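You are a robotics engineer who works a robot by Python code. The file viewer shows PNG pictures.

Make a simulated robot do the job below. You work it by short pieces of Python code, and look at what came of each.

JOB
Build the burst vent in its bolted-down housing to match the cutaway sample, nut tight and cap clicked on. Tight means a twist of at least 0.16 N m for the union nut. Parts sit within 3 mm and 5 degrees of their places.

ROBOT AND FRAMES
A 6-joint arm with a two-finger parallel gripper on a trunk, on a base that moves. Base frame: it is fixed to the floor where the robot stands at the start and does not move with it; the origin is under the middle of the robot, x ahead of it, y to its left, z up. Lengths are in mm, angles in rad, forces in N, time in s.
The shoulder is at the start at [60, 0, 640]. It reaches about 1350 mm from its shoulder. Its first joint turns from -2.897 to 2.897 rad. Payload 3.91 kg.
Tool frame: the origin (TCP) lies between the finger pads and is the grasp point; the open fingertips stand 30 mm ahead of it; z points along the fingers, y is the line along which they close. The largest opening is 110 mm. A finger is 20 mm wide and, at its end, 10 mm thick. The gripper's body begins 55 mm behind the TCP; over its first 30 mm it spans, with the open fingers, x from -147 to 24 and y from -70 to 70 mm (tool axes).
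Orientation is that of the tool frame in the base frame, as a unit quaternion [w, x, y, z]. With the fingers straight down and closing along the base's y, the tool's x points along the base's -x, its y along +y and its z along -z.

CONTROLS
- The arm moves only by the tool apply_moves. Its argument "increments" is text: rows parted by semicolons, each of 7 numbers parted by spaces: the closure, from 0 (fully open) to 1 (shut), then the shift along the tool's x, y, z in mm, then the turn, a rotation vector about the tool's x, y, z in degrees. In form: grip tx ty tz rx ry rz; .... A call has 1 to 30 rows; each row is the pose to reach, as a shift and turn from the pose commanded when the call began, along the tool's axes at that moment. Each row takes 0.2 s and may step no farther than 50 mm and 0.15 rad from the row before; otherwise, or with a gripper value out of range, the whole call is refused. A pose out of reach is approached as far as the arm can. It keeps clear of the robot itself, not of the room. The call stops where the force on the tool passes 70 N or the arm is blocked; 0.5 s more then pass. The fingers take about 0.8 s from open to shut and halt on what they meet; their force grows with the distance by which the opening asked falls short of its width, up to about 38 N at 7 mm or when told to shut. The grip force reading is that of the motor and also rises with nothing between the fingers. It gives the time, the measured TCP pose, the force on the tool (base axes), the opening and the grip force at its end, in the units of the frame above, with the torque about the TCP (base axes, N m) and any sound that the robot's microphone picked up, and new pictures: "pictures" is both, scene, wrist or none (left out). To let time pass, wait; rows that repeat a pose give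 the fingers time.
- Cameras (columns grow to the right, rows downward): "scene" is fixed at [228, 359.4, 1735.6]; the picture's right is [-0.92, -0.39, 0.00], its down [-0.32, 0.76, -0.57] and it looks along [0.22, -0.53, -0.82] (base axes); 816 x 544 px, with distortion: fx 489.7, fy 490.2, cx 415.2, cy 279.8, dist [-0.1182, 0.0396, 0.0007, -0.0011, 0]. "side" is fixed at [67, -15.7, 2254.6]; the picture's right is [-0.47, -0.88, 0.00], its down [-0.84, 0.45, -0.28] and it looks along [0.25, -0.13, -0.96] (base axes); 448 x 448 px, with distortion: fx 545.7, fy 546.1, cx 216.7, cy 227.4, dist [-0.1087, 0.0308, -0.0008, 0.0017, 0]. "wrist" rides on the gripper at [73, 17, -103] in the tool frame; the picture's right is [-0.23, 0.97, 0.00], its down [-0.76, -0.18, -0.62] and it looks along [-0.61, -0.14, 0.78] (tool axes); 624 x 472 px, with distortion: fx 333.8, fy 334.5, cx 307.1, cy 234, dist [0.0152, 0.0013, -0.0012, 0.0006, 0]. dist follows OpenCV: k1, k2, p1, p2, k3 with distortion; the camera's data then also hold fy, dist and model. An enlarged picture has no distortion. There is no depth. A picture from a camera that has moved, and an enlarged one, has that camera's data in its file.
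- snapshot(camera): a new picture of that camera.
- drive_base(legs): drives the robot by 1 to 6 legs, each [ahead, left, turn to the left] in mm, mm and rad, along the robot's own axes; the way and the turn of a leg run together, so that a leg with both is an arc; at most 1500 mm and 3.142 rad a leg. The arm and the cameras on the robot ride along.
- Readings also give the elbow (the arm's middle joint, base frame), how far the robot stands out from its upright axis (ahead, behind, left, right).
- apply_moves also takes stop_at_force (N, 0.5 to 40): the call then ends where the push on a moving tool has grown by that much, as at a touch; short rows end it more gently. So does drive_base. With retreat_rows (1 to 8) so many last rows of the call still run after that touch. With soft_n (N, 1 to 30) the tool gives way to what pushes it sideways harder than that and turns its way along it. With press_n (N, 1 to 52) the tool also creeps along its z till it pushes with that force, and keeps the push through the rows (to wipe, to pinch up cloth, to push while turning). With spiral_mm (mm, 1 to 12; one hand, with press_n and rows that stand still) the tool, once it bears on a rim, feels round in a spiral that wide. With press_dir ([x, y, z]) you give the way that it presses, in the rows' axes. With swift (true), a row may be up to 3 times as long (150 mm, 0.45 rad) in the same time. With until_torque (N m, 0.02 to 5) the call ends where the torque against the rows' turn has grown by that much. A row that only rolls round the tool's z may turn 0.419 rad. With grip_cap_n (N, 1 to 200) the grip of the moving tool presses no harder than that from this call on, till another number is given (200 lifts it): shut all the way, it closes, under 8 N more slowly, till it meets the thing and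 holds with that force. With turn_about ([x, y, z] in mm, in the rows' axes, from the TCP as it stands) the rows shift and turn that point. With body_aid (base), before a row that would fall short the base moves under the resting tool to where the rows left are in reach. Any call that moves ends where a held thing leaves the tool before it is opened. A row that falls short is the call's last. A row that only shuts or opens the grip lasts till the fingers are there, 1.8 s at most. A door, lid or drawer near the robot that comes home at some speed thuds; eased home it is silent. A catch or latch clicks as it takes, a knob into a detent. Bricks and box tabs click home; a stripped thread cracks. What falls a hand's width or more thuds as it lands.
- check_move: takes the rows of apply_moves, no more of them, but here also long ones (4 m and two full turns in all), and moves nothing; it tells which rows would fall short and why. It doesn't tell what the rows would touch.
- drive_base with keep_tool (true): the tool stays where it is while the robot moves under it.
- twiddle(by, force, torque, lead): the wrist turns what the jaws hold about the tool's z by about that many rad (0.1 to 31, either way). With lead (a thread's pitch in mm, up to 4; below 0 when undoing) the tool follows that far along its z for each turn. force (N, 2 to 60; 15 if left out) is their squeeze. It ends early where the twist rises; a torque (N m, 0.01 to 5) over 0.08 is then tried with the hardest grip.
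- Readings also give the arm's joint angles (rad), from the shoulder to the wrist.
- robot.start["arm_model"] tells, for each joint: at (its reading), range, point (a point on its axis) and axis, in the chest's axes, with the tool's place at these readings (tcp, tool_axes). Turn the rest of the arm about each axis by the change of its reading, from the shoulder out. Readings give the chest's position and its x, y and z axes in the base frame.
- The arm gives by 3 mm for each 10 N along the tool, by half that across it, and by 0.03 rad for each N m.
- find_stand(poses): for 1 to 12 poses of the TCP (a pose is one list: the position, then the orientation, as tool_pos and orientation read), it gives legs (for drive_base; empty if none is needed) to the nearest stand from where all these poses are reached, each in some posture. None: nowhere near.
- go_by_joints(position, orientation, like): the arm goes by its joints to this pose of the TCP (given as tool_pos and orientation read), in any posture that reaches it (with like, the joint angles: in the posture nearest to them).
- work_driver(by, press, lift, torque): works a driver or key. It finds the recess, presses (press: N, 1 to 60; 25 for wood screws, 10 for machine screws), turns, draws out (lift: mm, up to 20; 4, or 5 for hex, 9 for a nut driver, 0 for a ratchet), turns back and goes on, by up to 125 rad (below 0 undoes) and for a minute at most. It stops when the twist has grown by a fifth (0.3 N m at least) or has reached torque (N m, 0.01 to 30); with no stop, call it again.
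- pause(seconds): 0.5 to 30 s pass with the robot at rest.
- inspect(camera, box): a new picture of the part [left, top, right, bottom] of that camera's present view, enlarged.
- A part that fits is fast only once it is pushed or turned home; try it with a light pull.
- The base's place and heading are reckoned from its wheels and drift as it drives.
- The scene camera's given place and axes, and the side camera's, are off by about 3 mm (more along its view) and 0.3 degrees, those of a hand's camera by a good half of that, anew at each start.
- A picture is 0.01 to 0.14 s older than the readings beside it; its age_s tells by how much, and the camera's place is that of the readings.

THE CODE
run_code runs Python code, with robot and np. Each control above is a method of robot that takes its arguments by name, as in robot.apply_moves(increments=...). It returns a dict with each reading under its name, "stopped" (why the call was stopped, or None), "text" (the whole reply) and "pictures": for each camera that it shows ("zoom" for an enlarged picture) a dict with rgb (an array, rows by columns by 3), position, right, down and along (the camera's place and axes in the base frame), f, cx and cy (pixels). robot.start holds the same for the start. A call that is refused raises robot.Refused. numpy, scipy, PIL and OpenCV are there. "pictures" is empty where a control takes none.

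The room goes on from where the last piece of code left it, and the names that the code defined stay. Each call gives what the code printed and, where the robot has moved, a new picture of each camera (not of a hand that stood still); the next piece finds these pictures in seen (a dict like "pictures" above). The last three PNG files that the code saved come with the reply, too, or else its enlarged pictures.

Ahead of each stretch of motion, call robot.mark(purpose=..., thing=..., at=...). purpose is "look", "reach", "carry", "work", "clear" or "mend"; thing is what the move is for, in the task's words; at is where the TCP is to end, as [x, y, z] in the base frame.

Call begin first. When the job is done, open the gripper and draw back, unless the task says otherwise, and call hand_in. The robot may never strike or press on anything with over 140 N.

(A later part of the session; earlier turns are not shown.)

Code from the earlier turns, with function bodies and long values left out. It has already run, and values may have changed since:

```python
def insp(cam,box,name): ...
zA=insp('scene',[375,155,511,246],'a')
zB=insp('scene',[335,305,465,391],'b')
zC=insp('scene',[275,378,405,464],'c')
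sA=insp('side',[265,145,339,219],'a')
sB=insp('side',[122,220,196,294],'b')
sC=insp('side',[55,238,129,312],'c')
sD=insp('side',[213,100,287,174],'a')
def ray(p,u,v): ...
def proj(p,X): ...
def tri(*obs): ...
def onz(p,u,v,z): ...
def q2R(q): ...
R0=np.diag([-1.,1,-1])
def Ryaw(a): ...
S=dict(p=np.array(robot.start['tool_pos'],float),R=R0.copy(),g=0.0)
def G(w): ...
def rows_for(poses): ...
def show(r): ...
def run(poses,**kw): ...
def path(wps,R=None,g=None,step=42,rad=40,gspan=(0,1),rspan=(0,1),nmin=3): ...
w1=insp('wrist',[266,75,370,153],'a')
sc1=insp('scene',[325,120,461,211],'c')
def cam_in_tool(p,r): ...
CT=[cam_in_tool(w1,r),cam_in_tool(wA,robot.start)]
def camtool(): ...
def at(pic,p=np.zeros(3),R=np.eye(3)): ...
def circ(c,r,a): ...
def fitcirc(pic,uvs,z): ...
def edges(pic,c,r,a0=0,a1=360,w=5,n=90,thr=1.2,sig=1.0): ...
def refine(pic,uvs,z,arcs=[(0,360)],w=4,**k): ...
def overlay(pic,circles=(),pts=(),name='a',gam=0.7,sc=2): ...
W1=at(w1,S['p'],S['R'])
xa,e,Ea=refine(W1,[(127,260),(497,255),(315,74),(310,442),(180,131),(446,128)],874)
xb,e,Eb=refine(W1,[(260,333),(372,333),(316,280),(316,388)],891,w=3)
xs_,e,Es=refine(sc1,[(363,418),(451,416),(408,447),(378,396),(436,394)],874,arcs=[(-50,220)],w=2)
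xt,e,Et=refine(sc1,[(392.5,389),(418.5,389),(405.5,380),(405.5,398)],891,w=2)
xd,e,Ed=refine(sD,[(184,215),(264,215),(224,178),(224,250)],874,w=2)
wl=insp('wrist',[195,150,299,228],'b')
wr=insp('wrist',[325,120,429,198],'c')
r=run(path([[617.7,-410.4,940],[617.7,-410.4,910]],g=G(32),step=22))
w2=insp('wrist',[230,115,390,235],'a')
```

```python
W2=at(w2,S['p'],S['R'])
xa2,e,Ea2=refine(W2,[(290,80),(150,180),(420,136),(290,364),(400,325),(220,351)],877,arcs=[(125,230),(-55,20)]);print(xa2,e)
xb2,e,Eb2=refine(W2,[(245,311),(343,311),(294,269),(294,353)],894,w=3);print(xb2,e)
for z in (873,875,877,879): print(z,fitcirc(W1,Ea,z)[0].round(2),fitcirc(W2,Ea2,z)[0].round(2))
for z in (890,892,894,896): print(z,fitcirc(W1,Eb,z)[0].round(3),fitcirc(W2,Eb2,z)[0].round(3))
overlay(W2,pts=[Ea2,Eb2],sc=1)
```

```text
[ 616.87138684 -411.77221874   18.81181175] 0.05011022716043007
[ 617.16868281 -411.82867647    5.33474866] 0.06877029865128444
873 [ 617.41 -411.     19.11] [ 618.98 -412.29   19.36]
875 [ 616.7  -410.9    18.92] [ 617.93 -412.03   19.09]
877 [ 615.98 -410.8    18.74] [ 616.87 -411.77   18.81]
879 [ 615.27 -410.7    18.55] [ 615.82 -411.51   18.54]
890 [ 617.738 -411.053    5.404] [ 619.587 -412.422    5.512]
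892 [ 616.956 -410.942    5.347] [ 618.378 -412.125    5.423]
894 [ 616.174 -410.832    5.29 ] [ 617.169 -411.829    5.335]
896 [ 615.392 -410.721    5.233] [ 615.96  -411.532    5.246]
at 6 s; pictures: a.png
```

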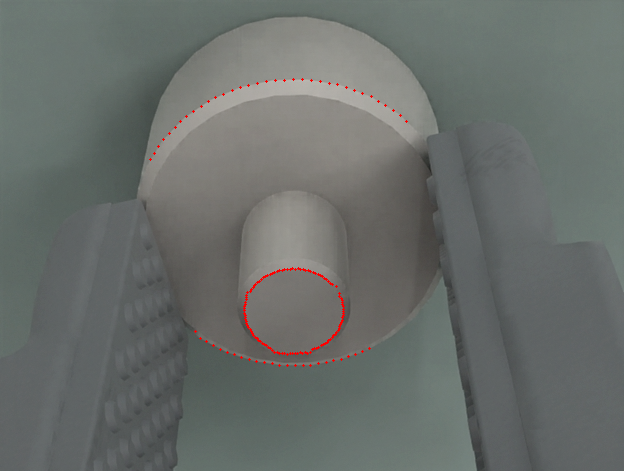

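```python
r=run([(1.0,S['p'],S['R'])],grip_cap_n=22)
print(r['text'])
w3=insp('wrist',[230,115,390,235],'a')
```

```text
stop: None | pos [616.0, -409.8, 911.4] cmd [ 617.7 -410.4  910. ] rot err deg [0.11 0.23 0.23] F [-1.4, 0.3, 1.2] T [0.0, 0.03, 0.03] w 10.8 gf 20.0
clock: 7.7
tool_pos: [616.0, -409.8, 911.4]
orientation: [-0.002, -0.002, 1.0, 0.001]
wrist_force: [-1.4, 0.3, 1.2]
mean force: [-0.23, -0.06, 1.21]
wrist_torque: [0.0, 0.03, 0.03]
width: 10.8
grip_force: 20.0
joint angles: [0.635, 0.171, 0.0, 1.66, 0.0, 1.311, -0.639]
elbow: [177.2, -86.9, 1218.1]
joints allow a turn about the tool's z of: [3.491, -2.269]
robot x, y, heading: [2.4, -0.6, 0.005]
stands out: [765.0, 305.0, 305.0, 475.0]
chest position: [62.7, -1.9, 639.1]
chest axes: [[1.0, 0.0, -0.0031], [0.0, 1.0, 0.0017], [0.0031, -0.0017, 1.0]]
at 8 s; pictures: scene, wrist, side, a.png
```

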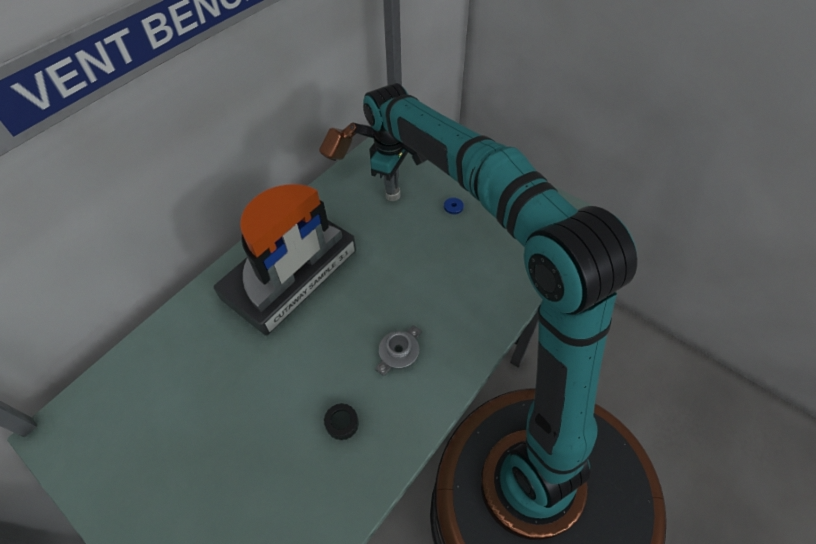

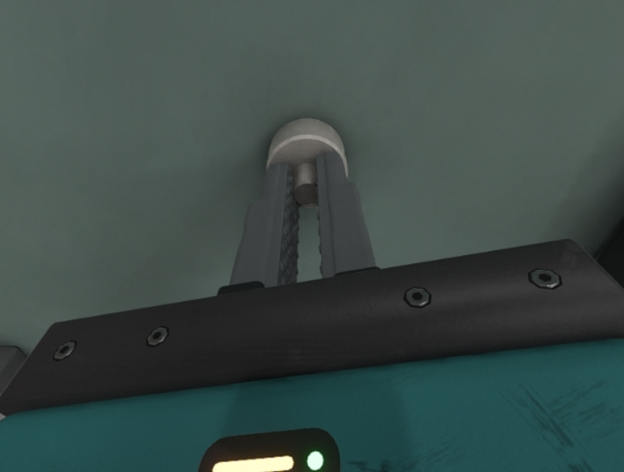

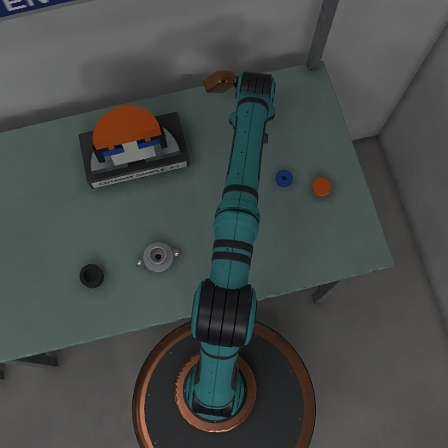

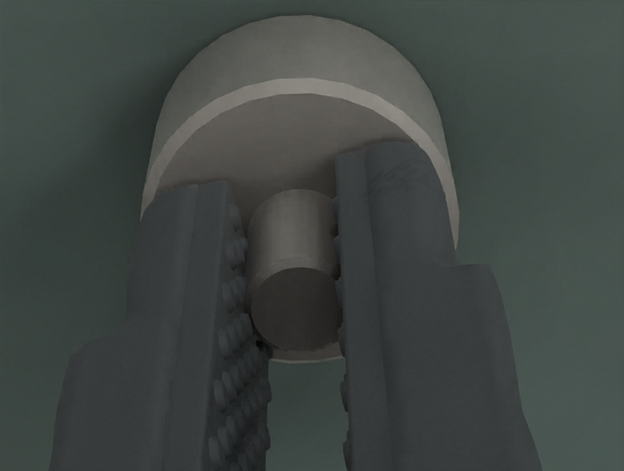

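```python
X=np.array([616.3,-411,894.5])
ds=X-onz(zA,108,183,894.5);dd=X-onz(sD,225.5,198,894.5);print(ds,dd)
print('housing',onz(zB,399,240,887),onz(sB,216,207.5,887))
print('nut',onz(zC,417,255,882.5),onz(sC,218,223.5,882.5))
a=insp('scene',[305,105,425,185],'a');b=insp('side',[195,50,279,134],'b')
acc_a,acc_b=a,b
```

```text
[-4.05268861e-01  4.91993378e+00 -1.13686838e-13] [-1.26269792  5.92366418  0.        ]
housing [429.63966943 -33.47314016 887.        ] [432.32143056 -38.75484093 887.        ]
nut [463.89396855 144.30701409 882.5       ] [465.92246777 138.30261895 882.5       ]
at 8 s; pictures: a.png, b.png
```

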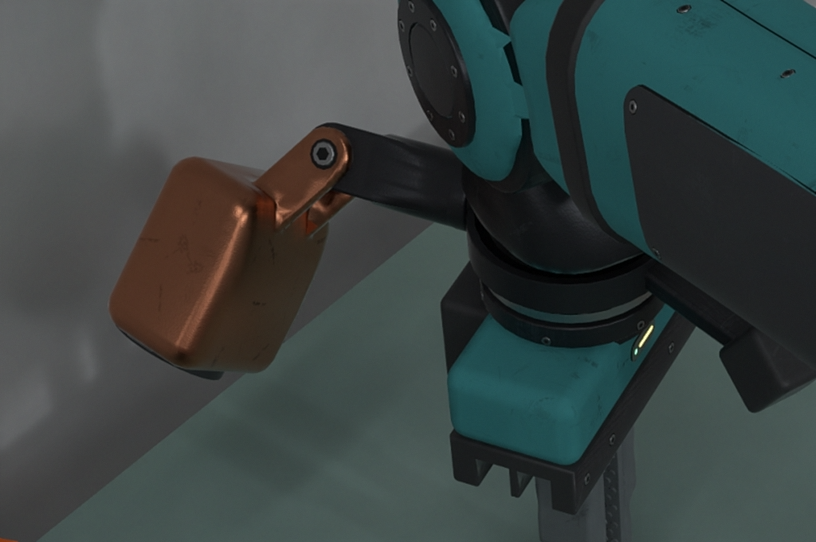

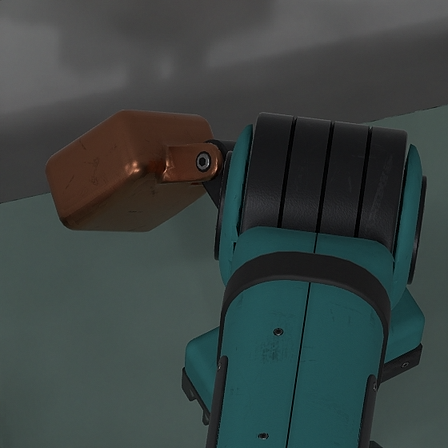

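```python
ps=path([[617.7,-410.4,965],[455,-275,975],[432,-30.5,968]],rad=90)
print(len(ps),robot.check_move(increments=rows_for(ps))['text'])
robot.mark(purpose='carry',thing='pale plug into the housing',at=[432,-30.5,918])
r=run(ps)
w4=insp('wrist',[220,55,410,198],'a');P4=S['p'].copy()
CT.append(cam_in_tool(w4,r));print(CT[-1][0])
w4b=insp('wrist',[230,115,390,235],'b')
sc4=insp('scene',[335,290,465,376],'c')
```

```text
18 every row is in reach
stop: None | pos [429.8, -28.6, 968.6] cmd [432.  -30.5 968. ] rot err deg [0.   0.34 0.23] F [-0.6, 0.8, 0.5] T [0.02, -0.01, -0.02] w 10.8 gf 20.0
[  71.25915453   16.18391831 -103.67412254]
at 12 s; pictures: scene, wrist, side, a.png, b.png, c.png
```

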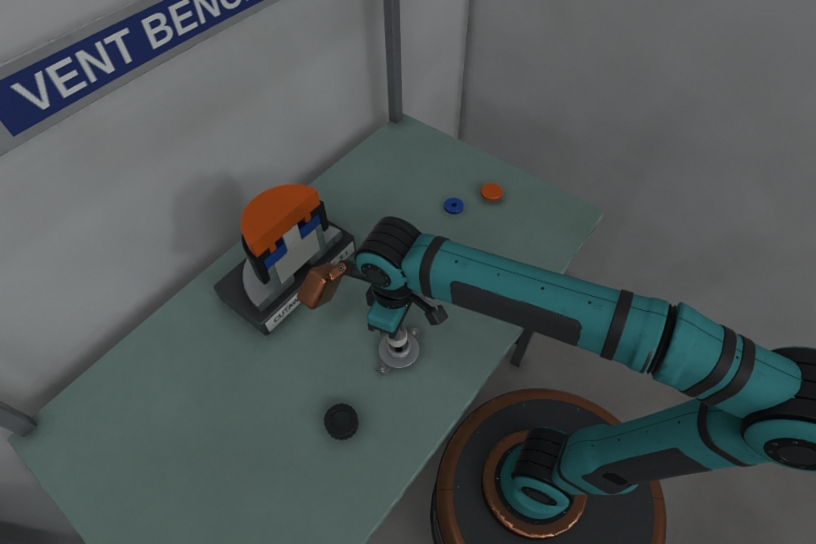

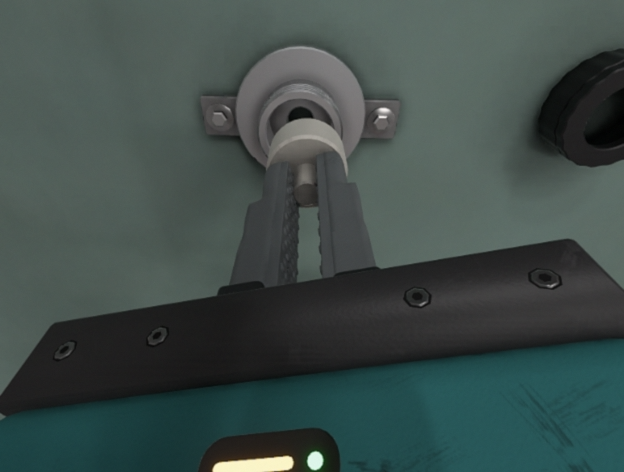

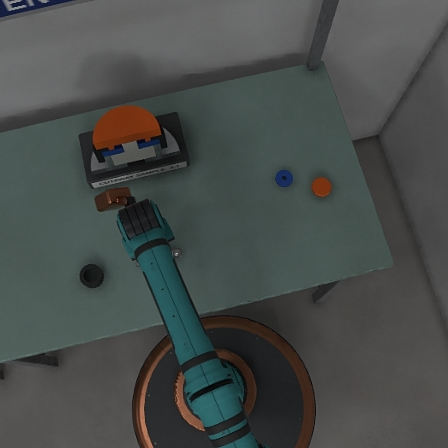

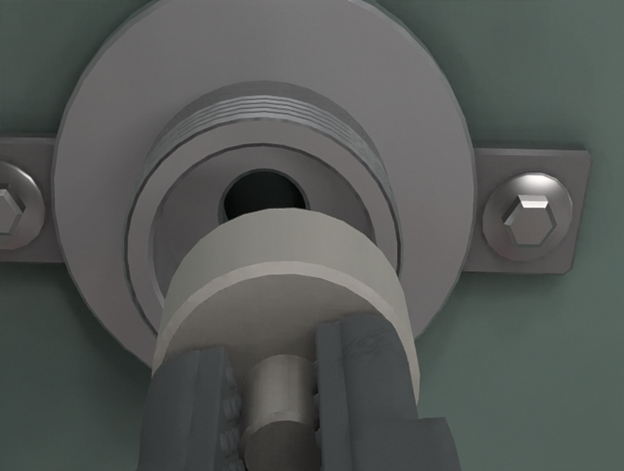

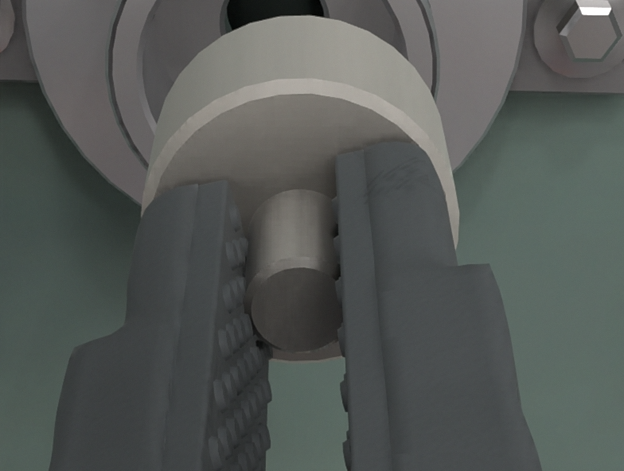

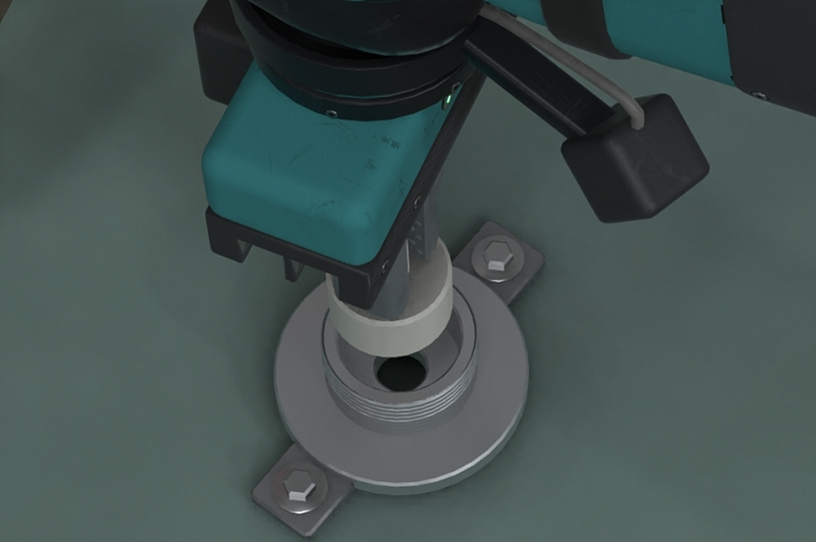

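```python
w5=insp('wrist',[248,80,352,158],'b')
W4=at(w4,S['p'],S['R']);W5=at(w5,S['p'],S['R']);W4b=at(w4b,S['p'],S['R'])
zt=887.3
xh,e,Eh=refine(W4,[(128,250),(262,121),(397,240),(170,157),(355,155)],zt,arcs=[(100,290)],w=2);print('rim outer',xh,e)
xh5,e,Eh5=refine(W5,proj(W5,circ([*xh[:2],zt],xh[2],np.arange(6.))),zt,arcs=[(100,290)],w=2);print('rim outer',xh5,e)
xi,e,Ei=refine(W4,[(149,250),(262,143),(374,235),(190,169),(340,173)],zt,arcs=[(110,280)],w=2);print('rim inner',xi,e)
xf,e,Ef=refine(W4,[(53,190),(475,195),(155,0),(378,0),(140,358),(430,322)],864,arcs=[(60,170),(220,320)],w=3);print('flange',xf,e)
zp=877.4+58
xp,e,Ep=refine(W4b,[(300,78),(143,205),(458,220),(200,113),(400,111)],zp,arcs=[(100,265)],w=3);print('plug',xp,e)
xq,e,Eq=refine(W4b,[(300,15),(170,88),(425,75),(230,31),(370,30)],zp-20.4,arcs=[(115,235)],w=3);print('plug bottom',xq,e)
xr,e,Er=refine(W4b,[(251,310),(300,267),(300,351),(335,280)],zp+17.1,arcs=[(130,400)],w=3);print('stem',xr,e)
overlay(W4,pts=[Eh,Ei,Ef],sc=2,name='a');overlay(W4b,pts=[Ep,Eq,Er],sc=1,name='c');overlay(W5,pts=[Eh5],sc=1,name='b')
x,e,EhS=refine(zB,[(324,240),(475,240),(399,173),(399,309)],zt,arcs=[(170,400)],w=2);print('scene rim',x,e)
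x,e,EfS=refine(zB,[(275,277),(529,277),(402,161),(402,392)],864,arcs=[(0,360)],w=2);print('scene flange',x,e)
x,e,EfS=refine(sB,[(128,222),(312,222),(220,134),(220,311)],864,arcs=[(0,360)],w=2);print('side flange',x,e)
```

```text
rim outer [430.85379843 -35.27498525  23.46139092] 0.03351735721470679
rim outer [430.86415823 -35.2328841   23.47847575] 0.04803325746212084
rim inner [430.83038666 -35.26490823  19.96240906] 0.018576723731685178
flange [430.73087438 -35.29169923  40.31884299] 0.21110992239832474
plug [431.08388529 -31.1422079   18.83554086] 0.07031847218683084
plug bottom [431.38688331 -31.30586098  18.80807329] 0.030241631615398817
stem [431.14351876 -31.14265301   5.2804069 ] 0.07882909099064873
scene rim [429.6476091  -33.36216908  23.3384964 ] 0.11036493602099465
scene flange [429.58014747 -33.31519862  40.28689045] 0.14653566377063282
side flange [431.93972544 -37.66925863  39.80995381] 0.18819736565182843
at 12 s; pictures: a.png, c.png, b.png
```

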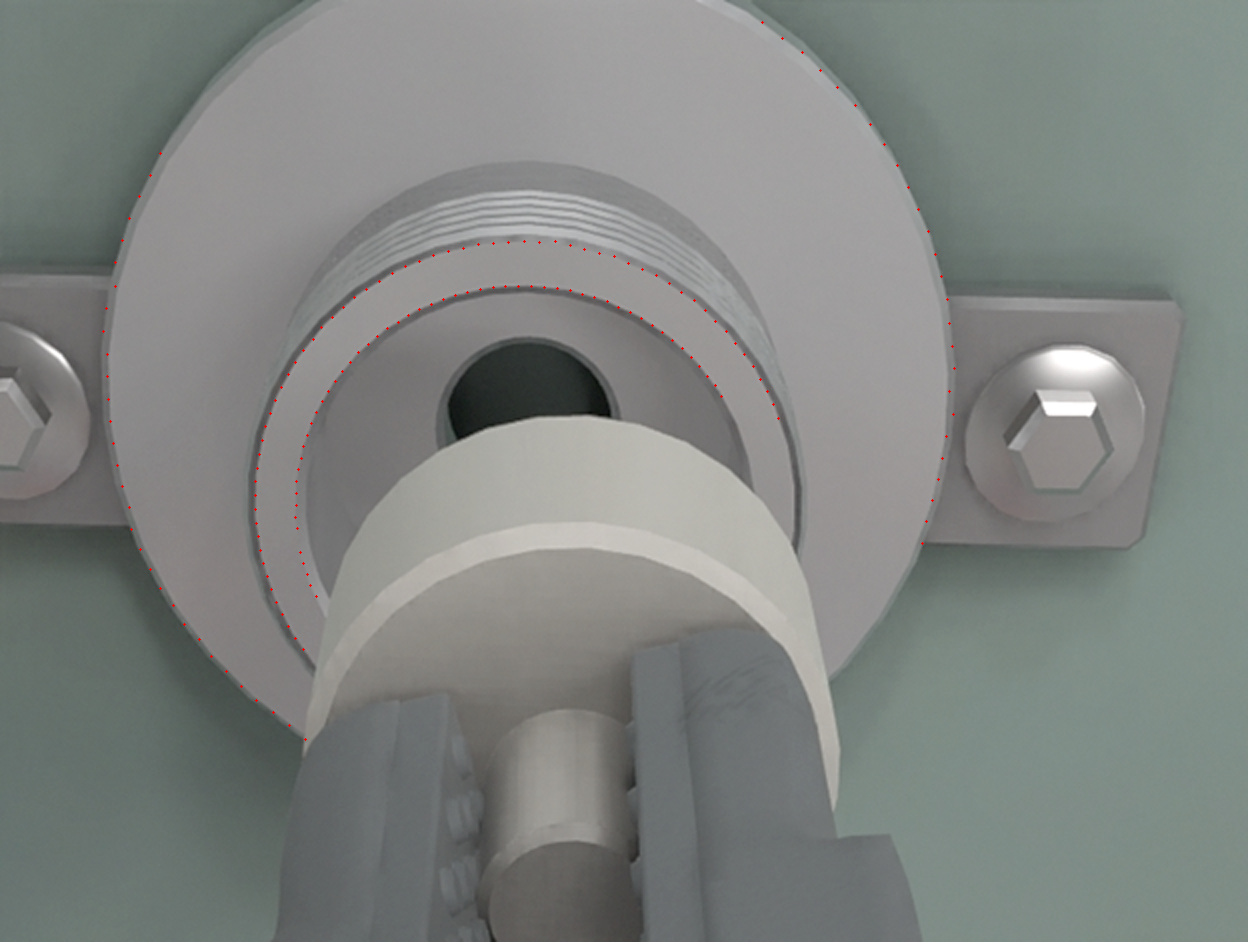

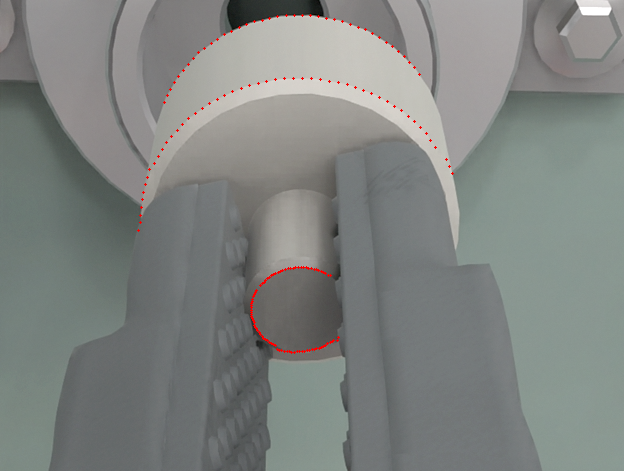

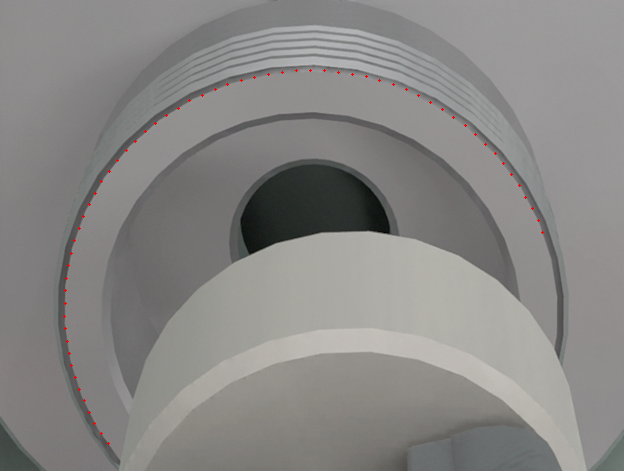

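```python
robot.mark(purpose='carry',thing='pale plug into the housing',at=[431.7,-34.6,918])
r=run(path([[431.65,-34.6,944.5]],step=12))
w6=insp('wrist',[235,85,375,190],'a');W6=at(w6,S['p'],S['R'])
def guess(pic,c,r,z): return proj(pic,circ([c[0],c[1],z],r,np.arange(6.)))
xh,e,Eh6=refine(W6,guess(W6,(430.8,-35.25),23.46,zt),zt,arcs=[(100,290)],w=3);print('rim outer',xh,e)
zp=877.4+S['p'][2]-910
xp,e,Ep=refine(W6,guess(W6,S['p'][:2]+[-0.9,-0.65],18.83,zp),zp,arcs=[(100,265)],w=3);print('plug',xp,e)
overlay(W6,pts=[Eh6,Ep],sc=2)
sc5=insp('scene',[335,290,465,376],'c')
```

```text
stop: None | pos [428.6, -33.9, 945.0] cmd [431.6 -34.6 944.5] rot err deg [0.   0.23 0.23] F [-0.4, -0.4, -0.6] T [0.03, -0.03, -0.02] w 10.8 gf 19.8
rim outer [430.81466832 -34.7967248   23.45495434] 0.1491354992614149
plug [430.69596264 -35.225358    18.80228389] 0.07297776805370133
at 13 s; pictures: scene, wrist, side, a.png, c.png
```

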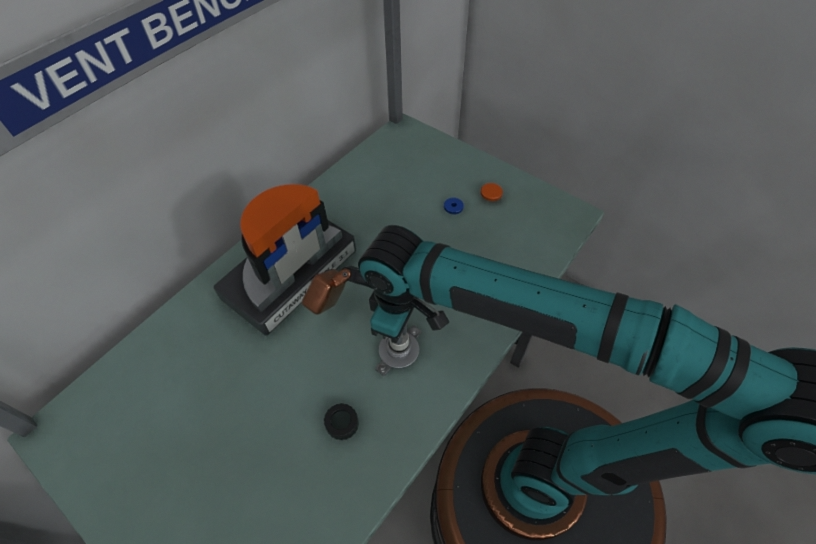

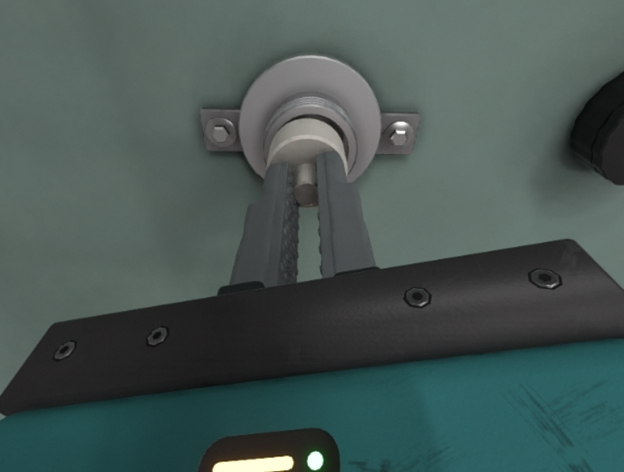

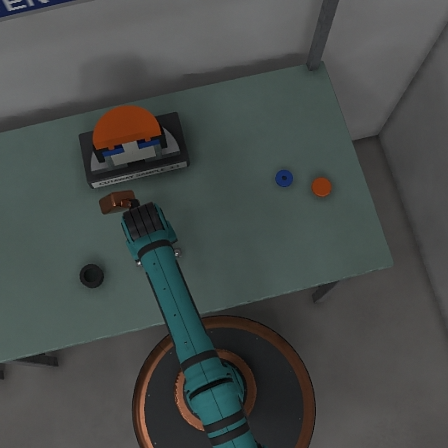

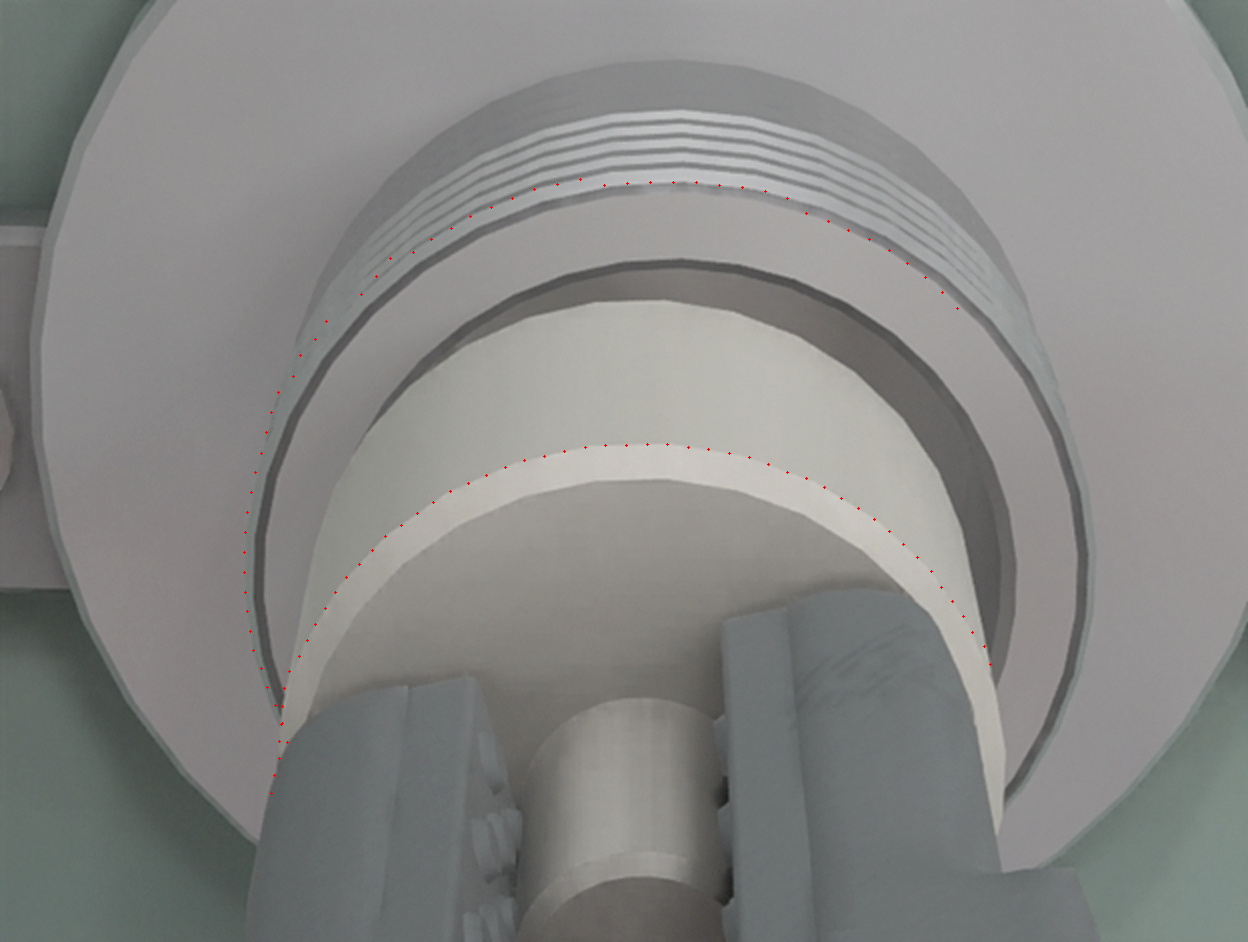

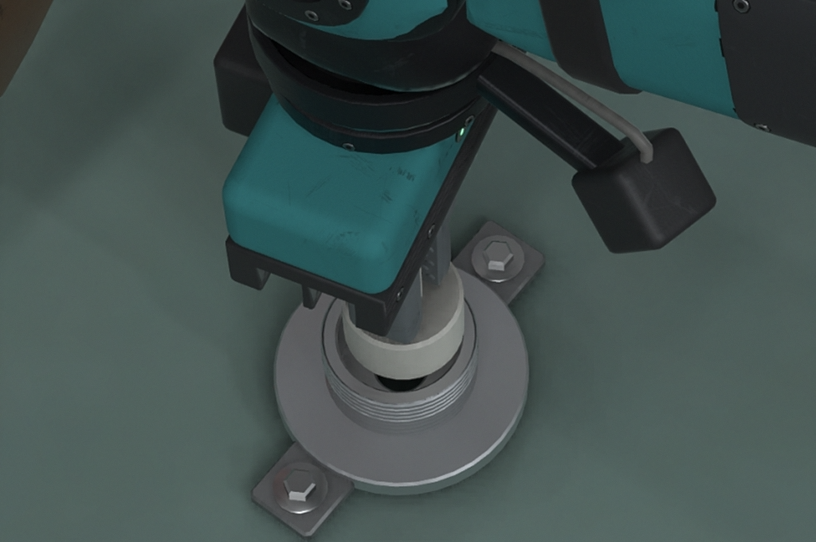

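```python
xh,e,Eh6=refine(W6,[(132.5,280),(340,96),(538,270),(214,134),(475,157),(520,365)],zt,arcs=[(60,280)],w=2);print('rim outer',xh,e)
xi,e,Ei6=refine(W6,[(340,129),(507,285),(210,182),(458,178),(270,141)],zt,arcs=[(80,220)],w=2);print('rim inner',xi,e)
overlay(W6,pts=[Eh6,Ei6],sc=1)
for z in (886,887.3,888.5,890): print(z,fitcirc(W4,Eh,z)[0].round(2),fitcirc(W6,Eh6,z)[0].round(2))
print(w4['position']-W4['position'],w6['position']-W6['position'],w1['position']-W1['position'],w2['position']-W2['position'])
zb=856.5+S['p'][2]-910+0.8
x,e,E=refine(sc5,[(347,335),(375,371),(405,379),(440,368),(462,335)],zb,arcs=[(30,190)],w=2);print('scene plug bottom',x,e)
overlay(sc5,pts=[E],sc=2,name='b')
```

```text
rim outer [431.93204285 -33.80553794  23.55948292] 0.03868439096324783
rim inner [431.94295801 -33.80181398  20.04516387] 0.02334695174597411
886 [431.36 -35.42  23.63] [432.52 -33.93  23.75]
887.3 [430.85 -35.27  23.46] [431.93 -33.81  23.56]
888.5 [430.39 -35.14  23.31] [431.39 -33.69  23.38]
890 [429.8  -34.97  23.12] [430.7  -33.54  23.17]
[0.42979124 1.37709614 0.30263205] [-2.72020876  1.07709614 -0.29736795] [-1.17020876  1.07709614  0.30263205] [-0.87020876  1.47709614  0.50263205]
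scene plug bottom [428.47596534 -34.73192464  18.53546646] 0.040839940842448096
at 13 s; pictures: a.png, b.png
```

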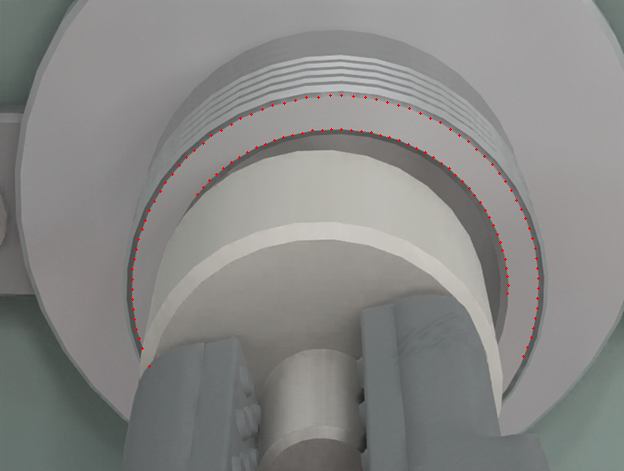

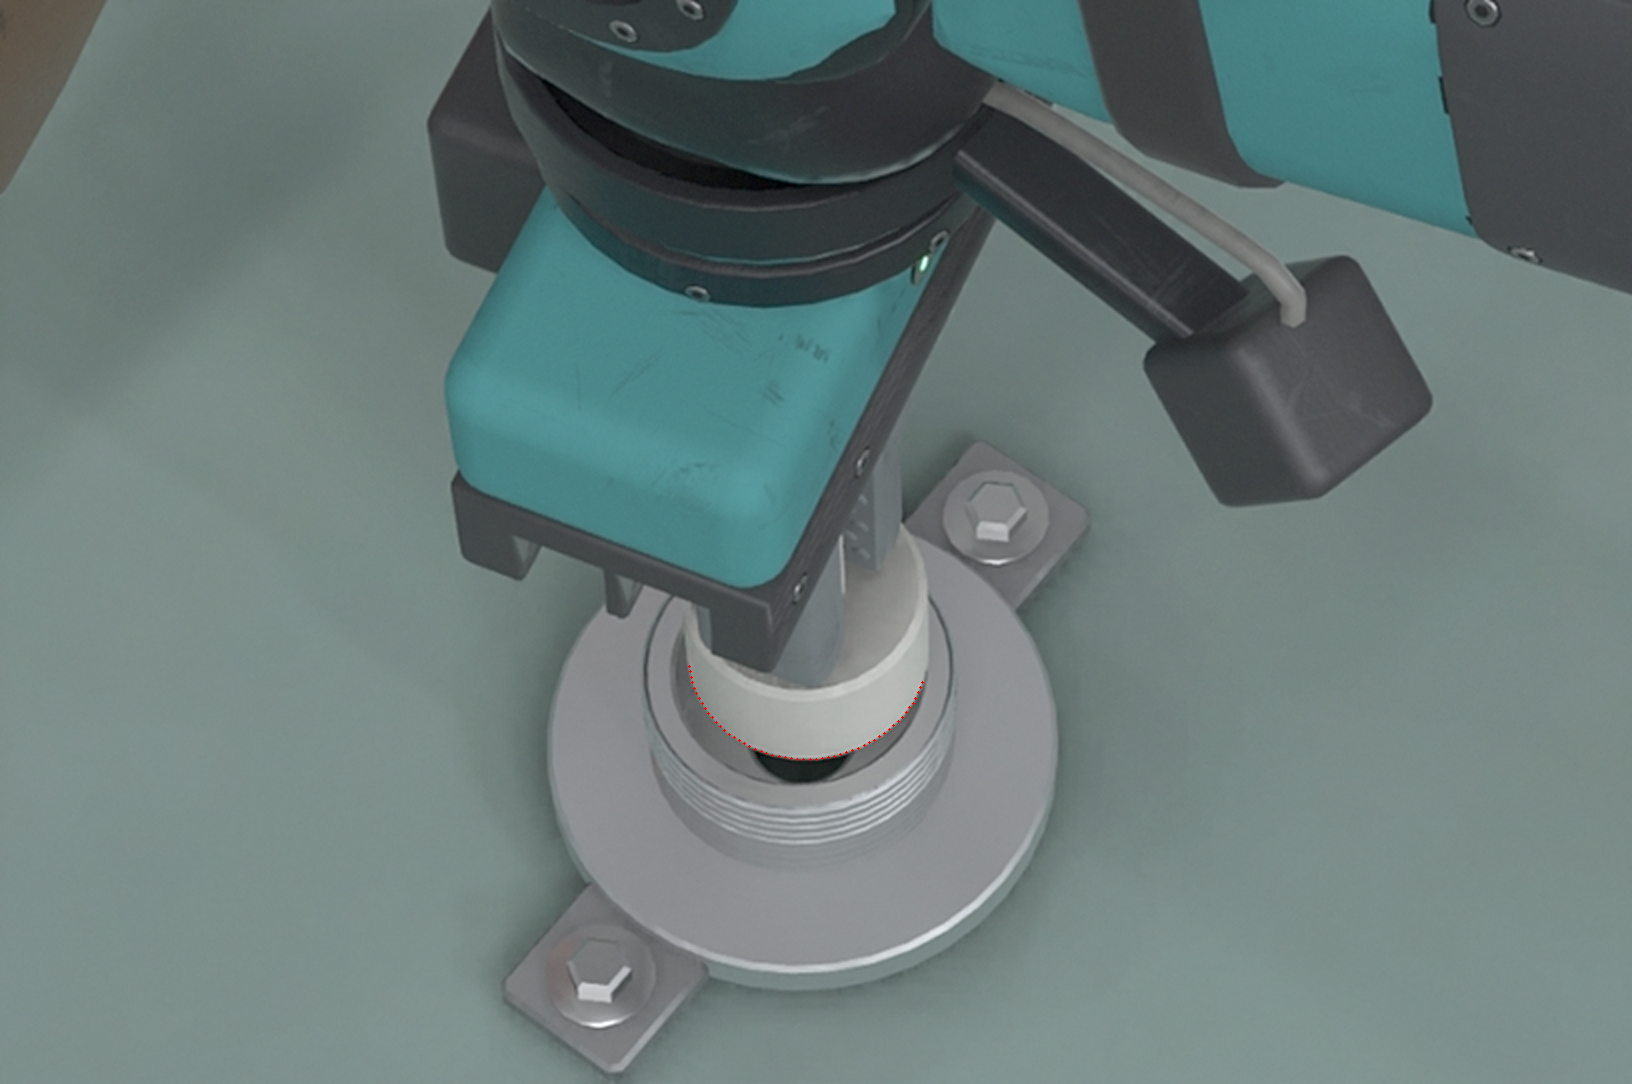

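```python
xy=[432.7,-33.5]
ps=[(1.0,[*xy,z],R0) for z in (943,941,938.5,935,931,927,923,920.5,918.8,917.6,916.8)]
r=run(ps,stop_at_force=5)
print(r['text'])
w7=insp('wrist',[235,85,375,190],'a');sc6=insp('scene',[335,290,465,376],'c')
```

```text
stop: stopped in row 11: the force on the tool changed by as much as was asked; the commanded pose now lies on the row's line, as far along as the tool got | pos [431.1, -33.2, 919.6] cmd [432.7 -33.5 916.8] rot err deg [0.   0.23 0.23] F [-0.6, -0.8, 0.2] T [0.01, -0.03, 0.02] w 10.8 gf 20.0
clock: 16.4
tool_pos: [431.1, -33.2, 919.6]
orientation: [-0.002, -0.002, 1.0, 0.0]
wrist_force: [-0.6, -0.8, 0.2]
wrist_torque: [0.01, -0.03, 0.02]
width: 10.8
grip_force: 20.0
joint angles: [0.087, -0.37, 0.0, 2.178, 0.0, 1.337, -0.091]
elbow: [-110.0, 13.6, 1210.5]
joints allow a turn about the tool's z of: [2.967, -2.793]
robot x, y, heading: [2.4, -0.6, 0.005]
stands out: [580.0, 305.0, 305.0, 305.0]
chest position: [60.5, -0.5, 639.6]
chest axes: [[1.0, 0.0, -0.0012], [0.0, 1.0, 0.0], [0.0012, 0.0, 1.0]]
stopped in row 11: the force on the tool changed by as much as was asked; the commanded pose now lies on the row's line, as far along as the tool got
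at 16 s; pictures: scene, wrist, side, a.png, c.png
```

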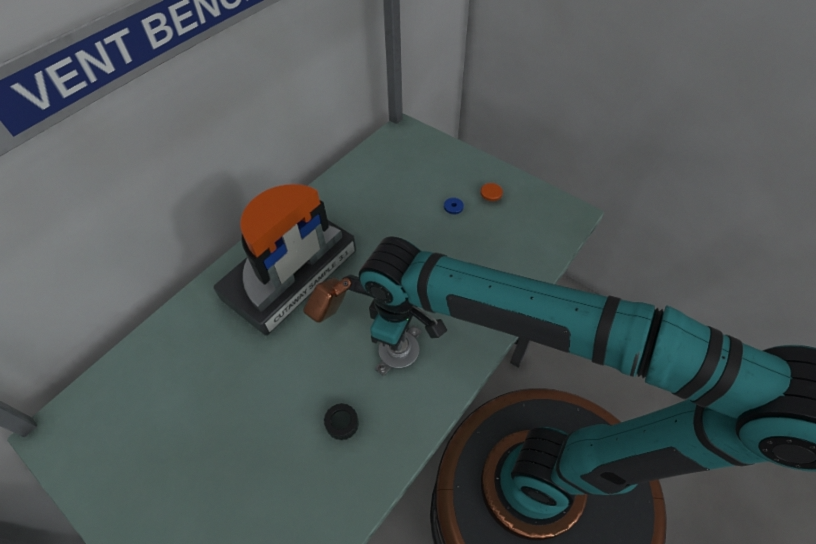

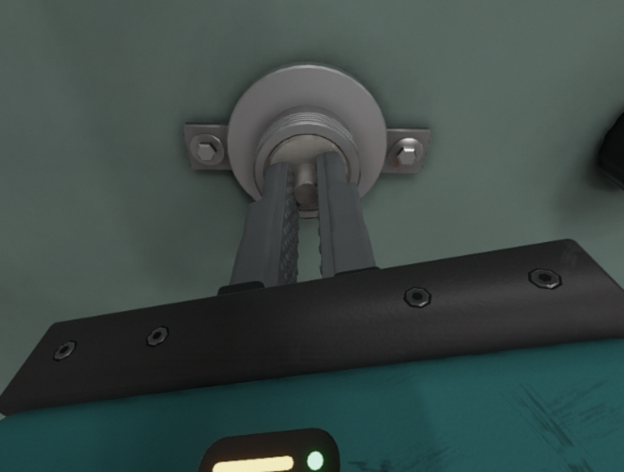

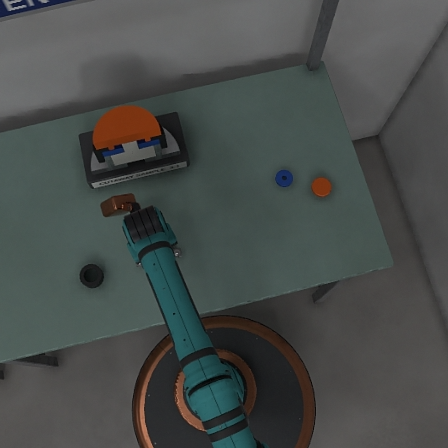

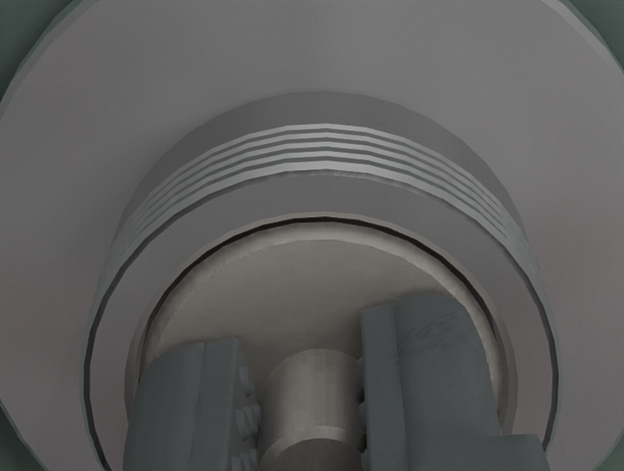

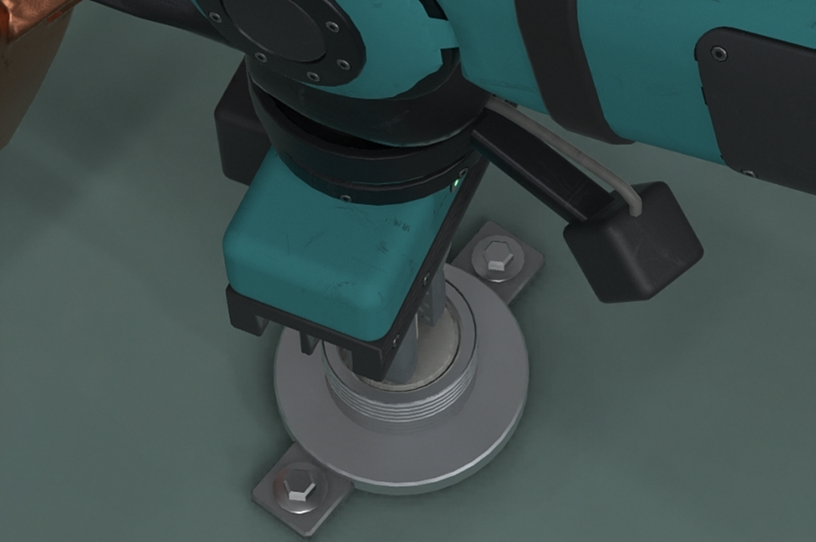

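```python
S['p']=np.array([432.7,-33.5,918.8])
T7=at(w7,np.zeros(3),R0)
x,e,Eh7=refine(T7,[(90,380),(325,175),(550,370),(160,245),(490,240)],-31,arcs=[(80,290)],w=2);print(x,e)
for z in (-32,-31,-30,-29): print(z,fitcirc(T7,Eh7,z)[0].round(2))
print(onz(zA,469,298,865.8),onz(sA,116,200,865.8))
robot.mark(purpose='clear',thing='pale plug',at=[432.7,-33.5,950])
r=run([(G(24),S['p'],R0)])
robot.mark(purpose='reach',thing='blue ring',at=[465,-434.5,888])
ps=path([[432.7,-33.5,975],[465,-434.5,960],[465,-434.5,920]],g=G(68),rad=40,gspan=(0.08,0.7))
r=run(ps)
w8=insp('wrist',[235,85,375,190],'a');sc7=insp('scene',[335,290,465,376],'c');CT.append(cam_in_tool(w8,r))
```

```text
[-1.39703639 -0.48163591 23.49788865] 0.047781136542277426
-32 [-0.87 -0.61 23.67]
-31 [-1.4  -0.48 23.5 ]
-30 [-1.93 -0.36 23.32]
-29 [-2.46 -0.23 23.15]
[ 464.52798171 -439.62557273  865.8       ] [ 466.23310007 -440.29323864  865.8       ]
stop: None | pos [431.2, -33.6, 919.9] cmd [432.7 -33.5 918.8] rot err deg [0.   0.34 0.23] F [0.1, 0.7, 2.0] T [0.02, 0.0, 0.0] w 23.6 gf 0.0
stop: None | pos [462.9, -433.7, 922.3] cmd [ 465.  -434.5  920. ] rot err deg [ 0.   -0.11  0.11] F [0.3, -0.2, 0.8] T [-0.01, 0.02, 0.01] w 68.3 gf 0.1
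at 21 s; pictures: scene, wrist, side, a.png, c.png
```

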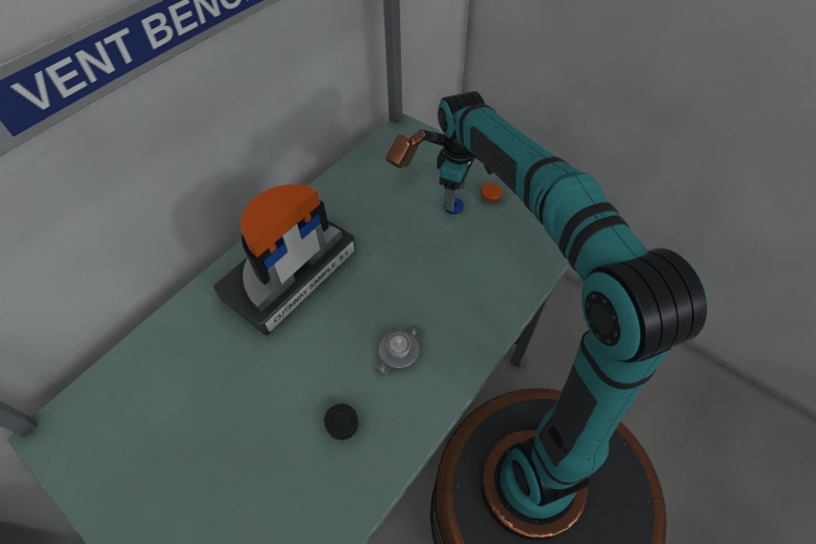

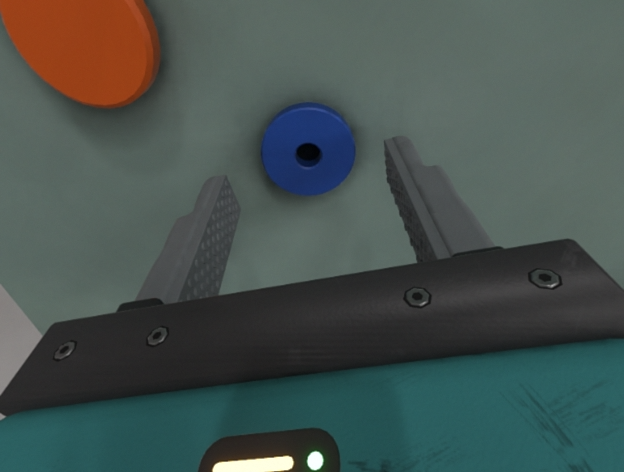

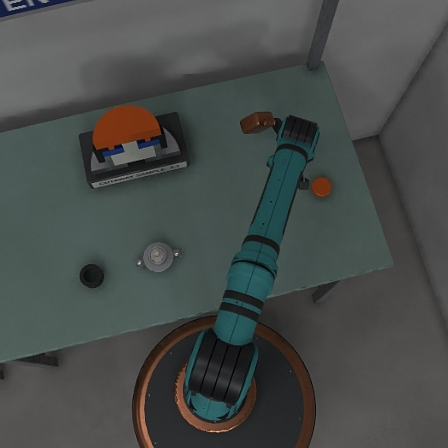

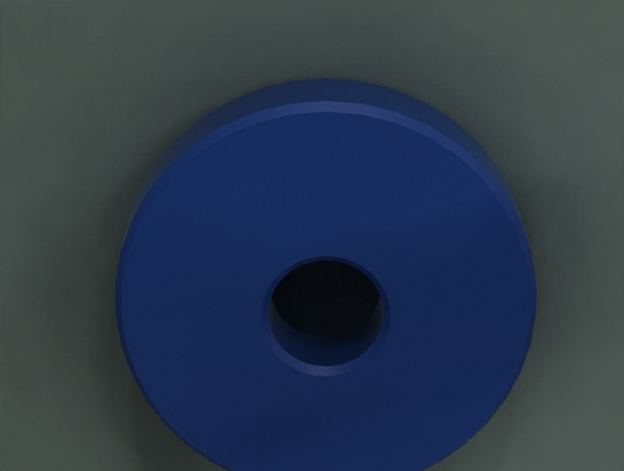

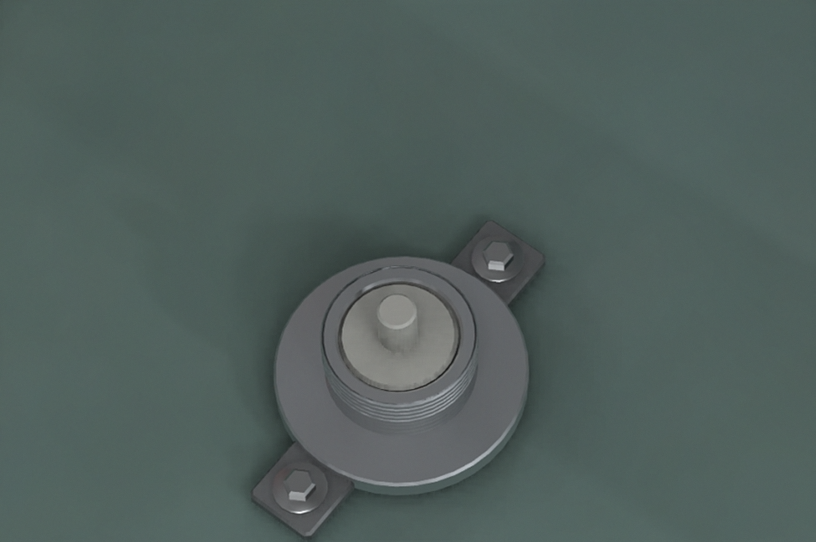

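```python
w8=insp('wrist',[235,95,381,205],'a');T8=at(w8,np.zeros(3),R0)
T8f=at(seen['wrist'],np.zeros(3),R0)
x0,_=fitcirc(T8f,[(261,151),(355.3,151),(308,107.8),(308,195.3)],-55.5);print(x0)
x,e,E8=refine(T8,guess(T8,x0,x0[2],-55.5),-55.5,arcs=[(-95,75),(145,190)],w=3);print(x,e)
for z in (-57,-56,-55,-54): print(z,fitcirc(T8,E8,z)[0].round(2))
overlay(T8,pts=[E8],sc=2)
x,e,E=refine(zA,[(411,299),(527,299),(469,257),(469,343)],865,arcs=[(160,350)],w=2);print('scene ring',x,e)
x,e,E=refine(sA,[(63,201),(169,201),(116,151),(116,249)],865,arcs=[(-130,50)],w=2);print('side ring',x,e)
m=(zA['rgb'][...,2].astype(int)-zA['rgb'][...,1])>18
ys,xs=np.nonzero(m);print(xs.min(),xs.max(),np.linalg.norm(onz(zA,xs.min()-.5,304,861)-onz(zA,xs.max()+.5,304,861)))
```

```text
[ 0.67945697 -0.35896516 24.09926639]
[ 0.63967047 -0.42026063 24.22843776] 0.06013968690446469
-57 [ 1.33 -0.58 24.46]
-56 [ 0.87 -0.47 24.3 ]
-55 [ 0.41 -0.37 24.15]
-54 [-0.05 -0.26 24.  ]
scene ring [ 464.60618783 -439.48770431   24.30309979] 0.08544375679576167
side ring [ 466.54373495 -440.22543594   24.07082413] 0.09955059495772856
410 528 49.46170952477685
at 21 s; pictures: a.png
```

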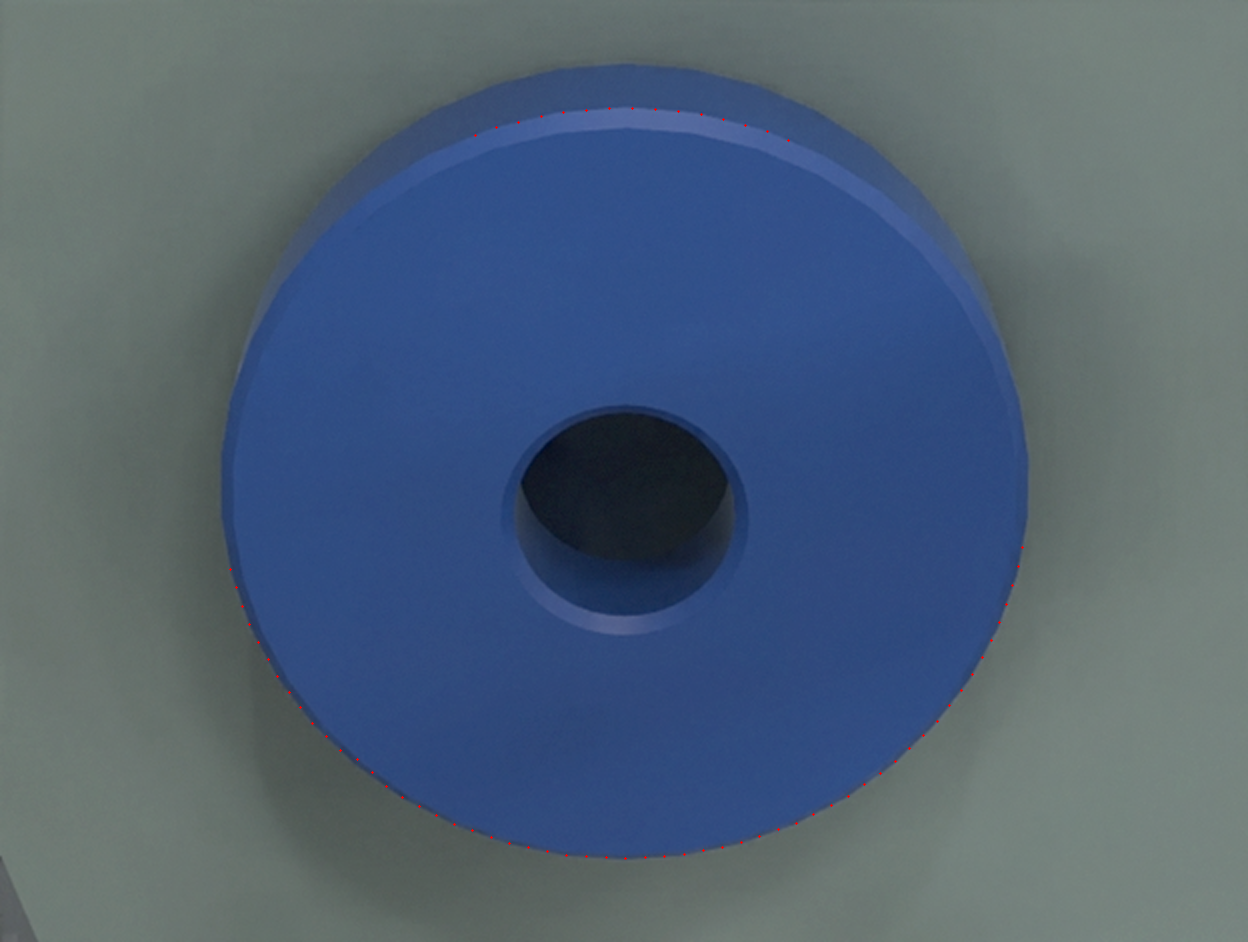

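```python
robot.mark(purpose='reach',thing='blue ring',at=[467.3,-434.5,886.8])
r=run(path([[467.3,-434.5,900],[467.3,-434.5,886.8]],g=G(60),step=10),stop_at_force=4)
w9=insp('wrist',[215,100,400,240],'a');T9=at(w9,np.zeros(3),R0)
sc8=insp('scene',[390,160,520,246],'c')
```

```text
stop: None | pos [465.1, -432.9, 889.5] cmd [ 467.3 -434.5  886.8] rot err deg [0.   0.   0.11] F [-0.5, 0.2, -0.2] T [0.0, -0.02, 0.06] w 59.3 gf 0.0
at 23 s; pictures: scene, wrist, side, a.png, c.png
```

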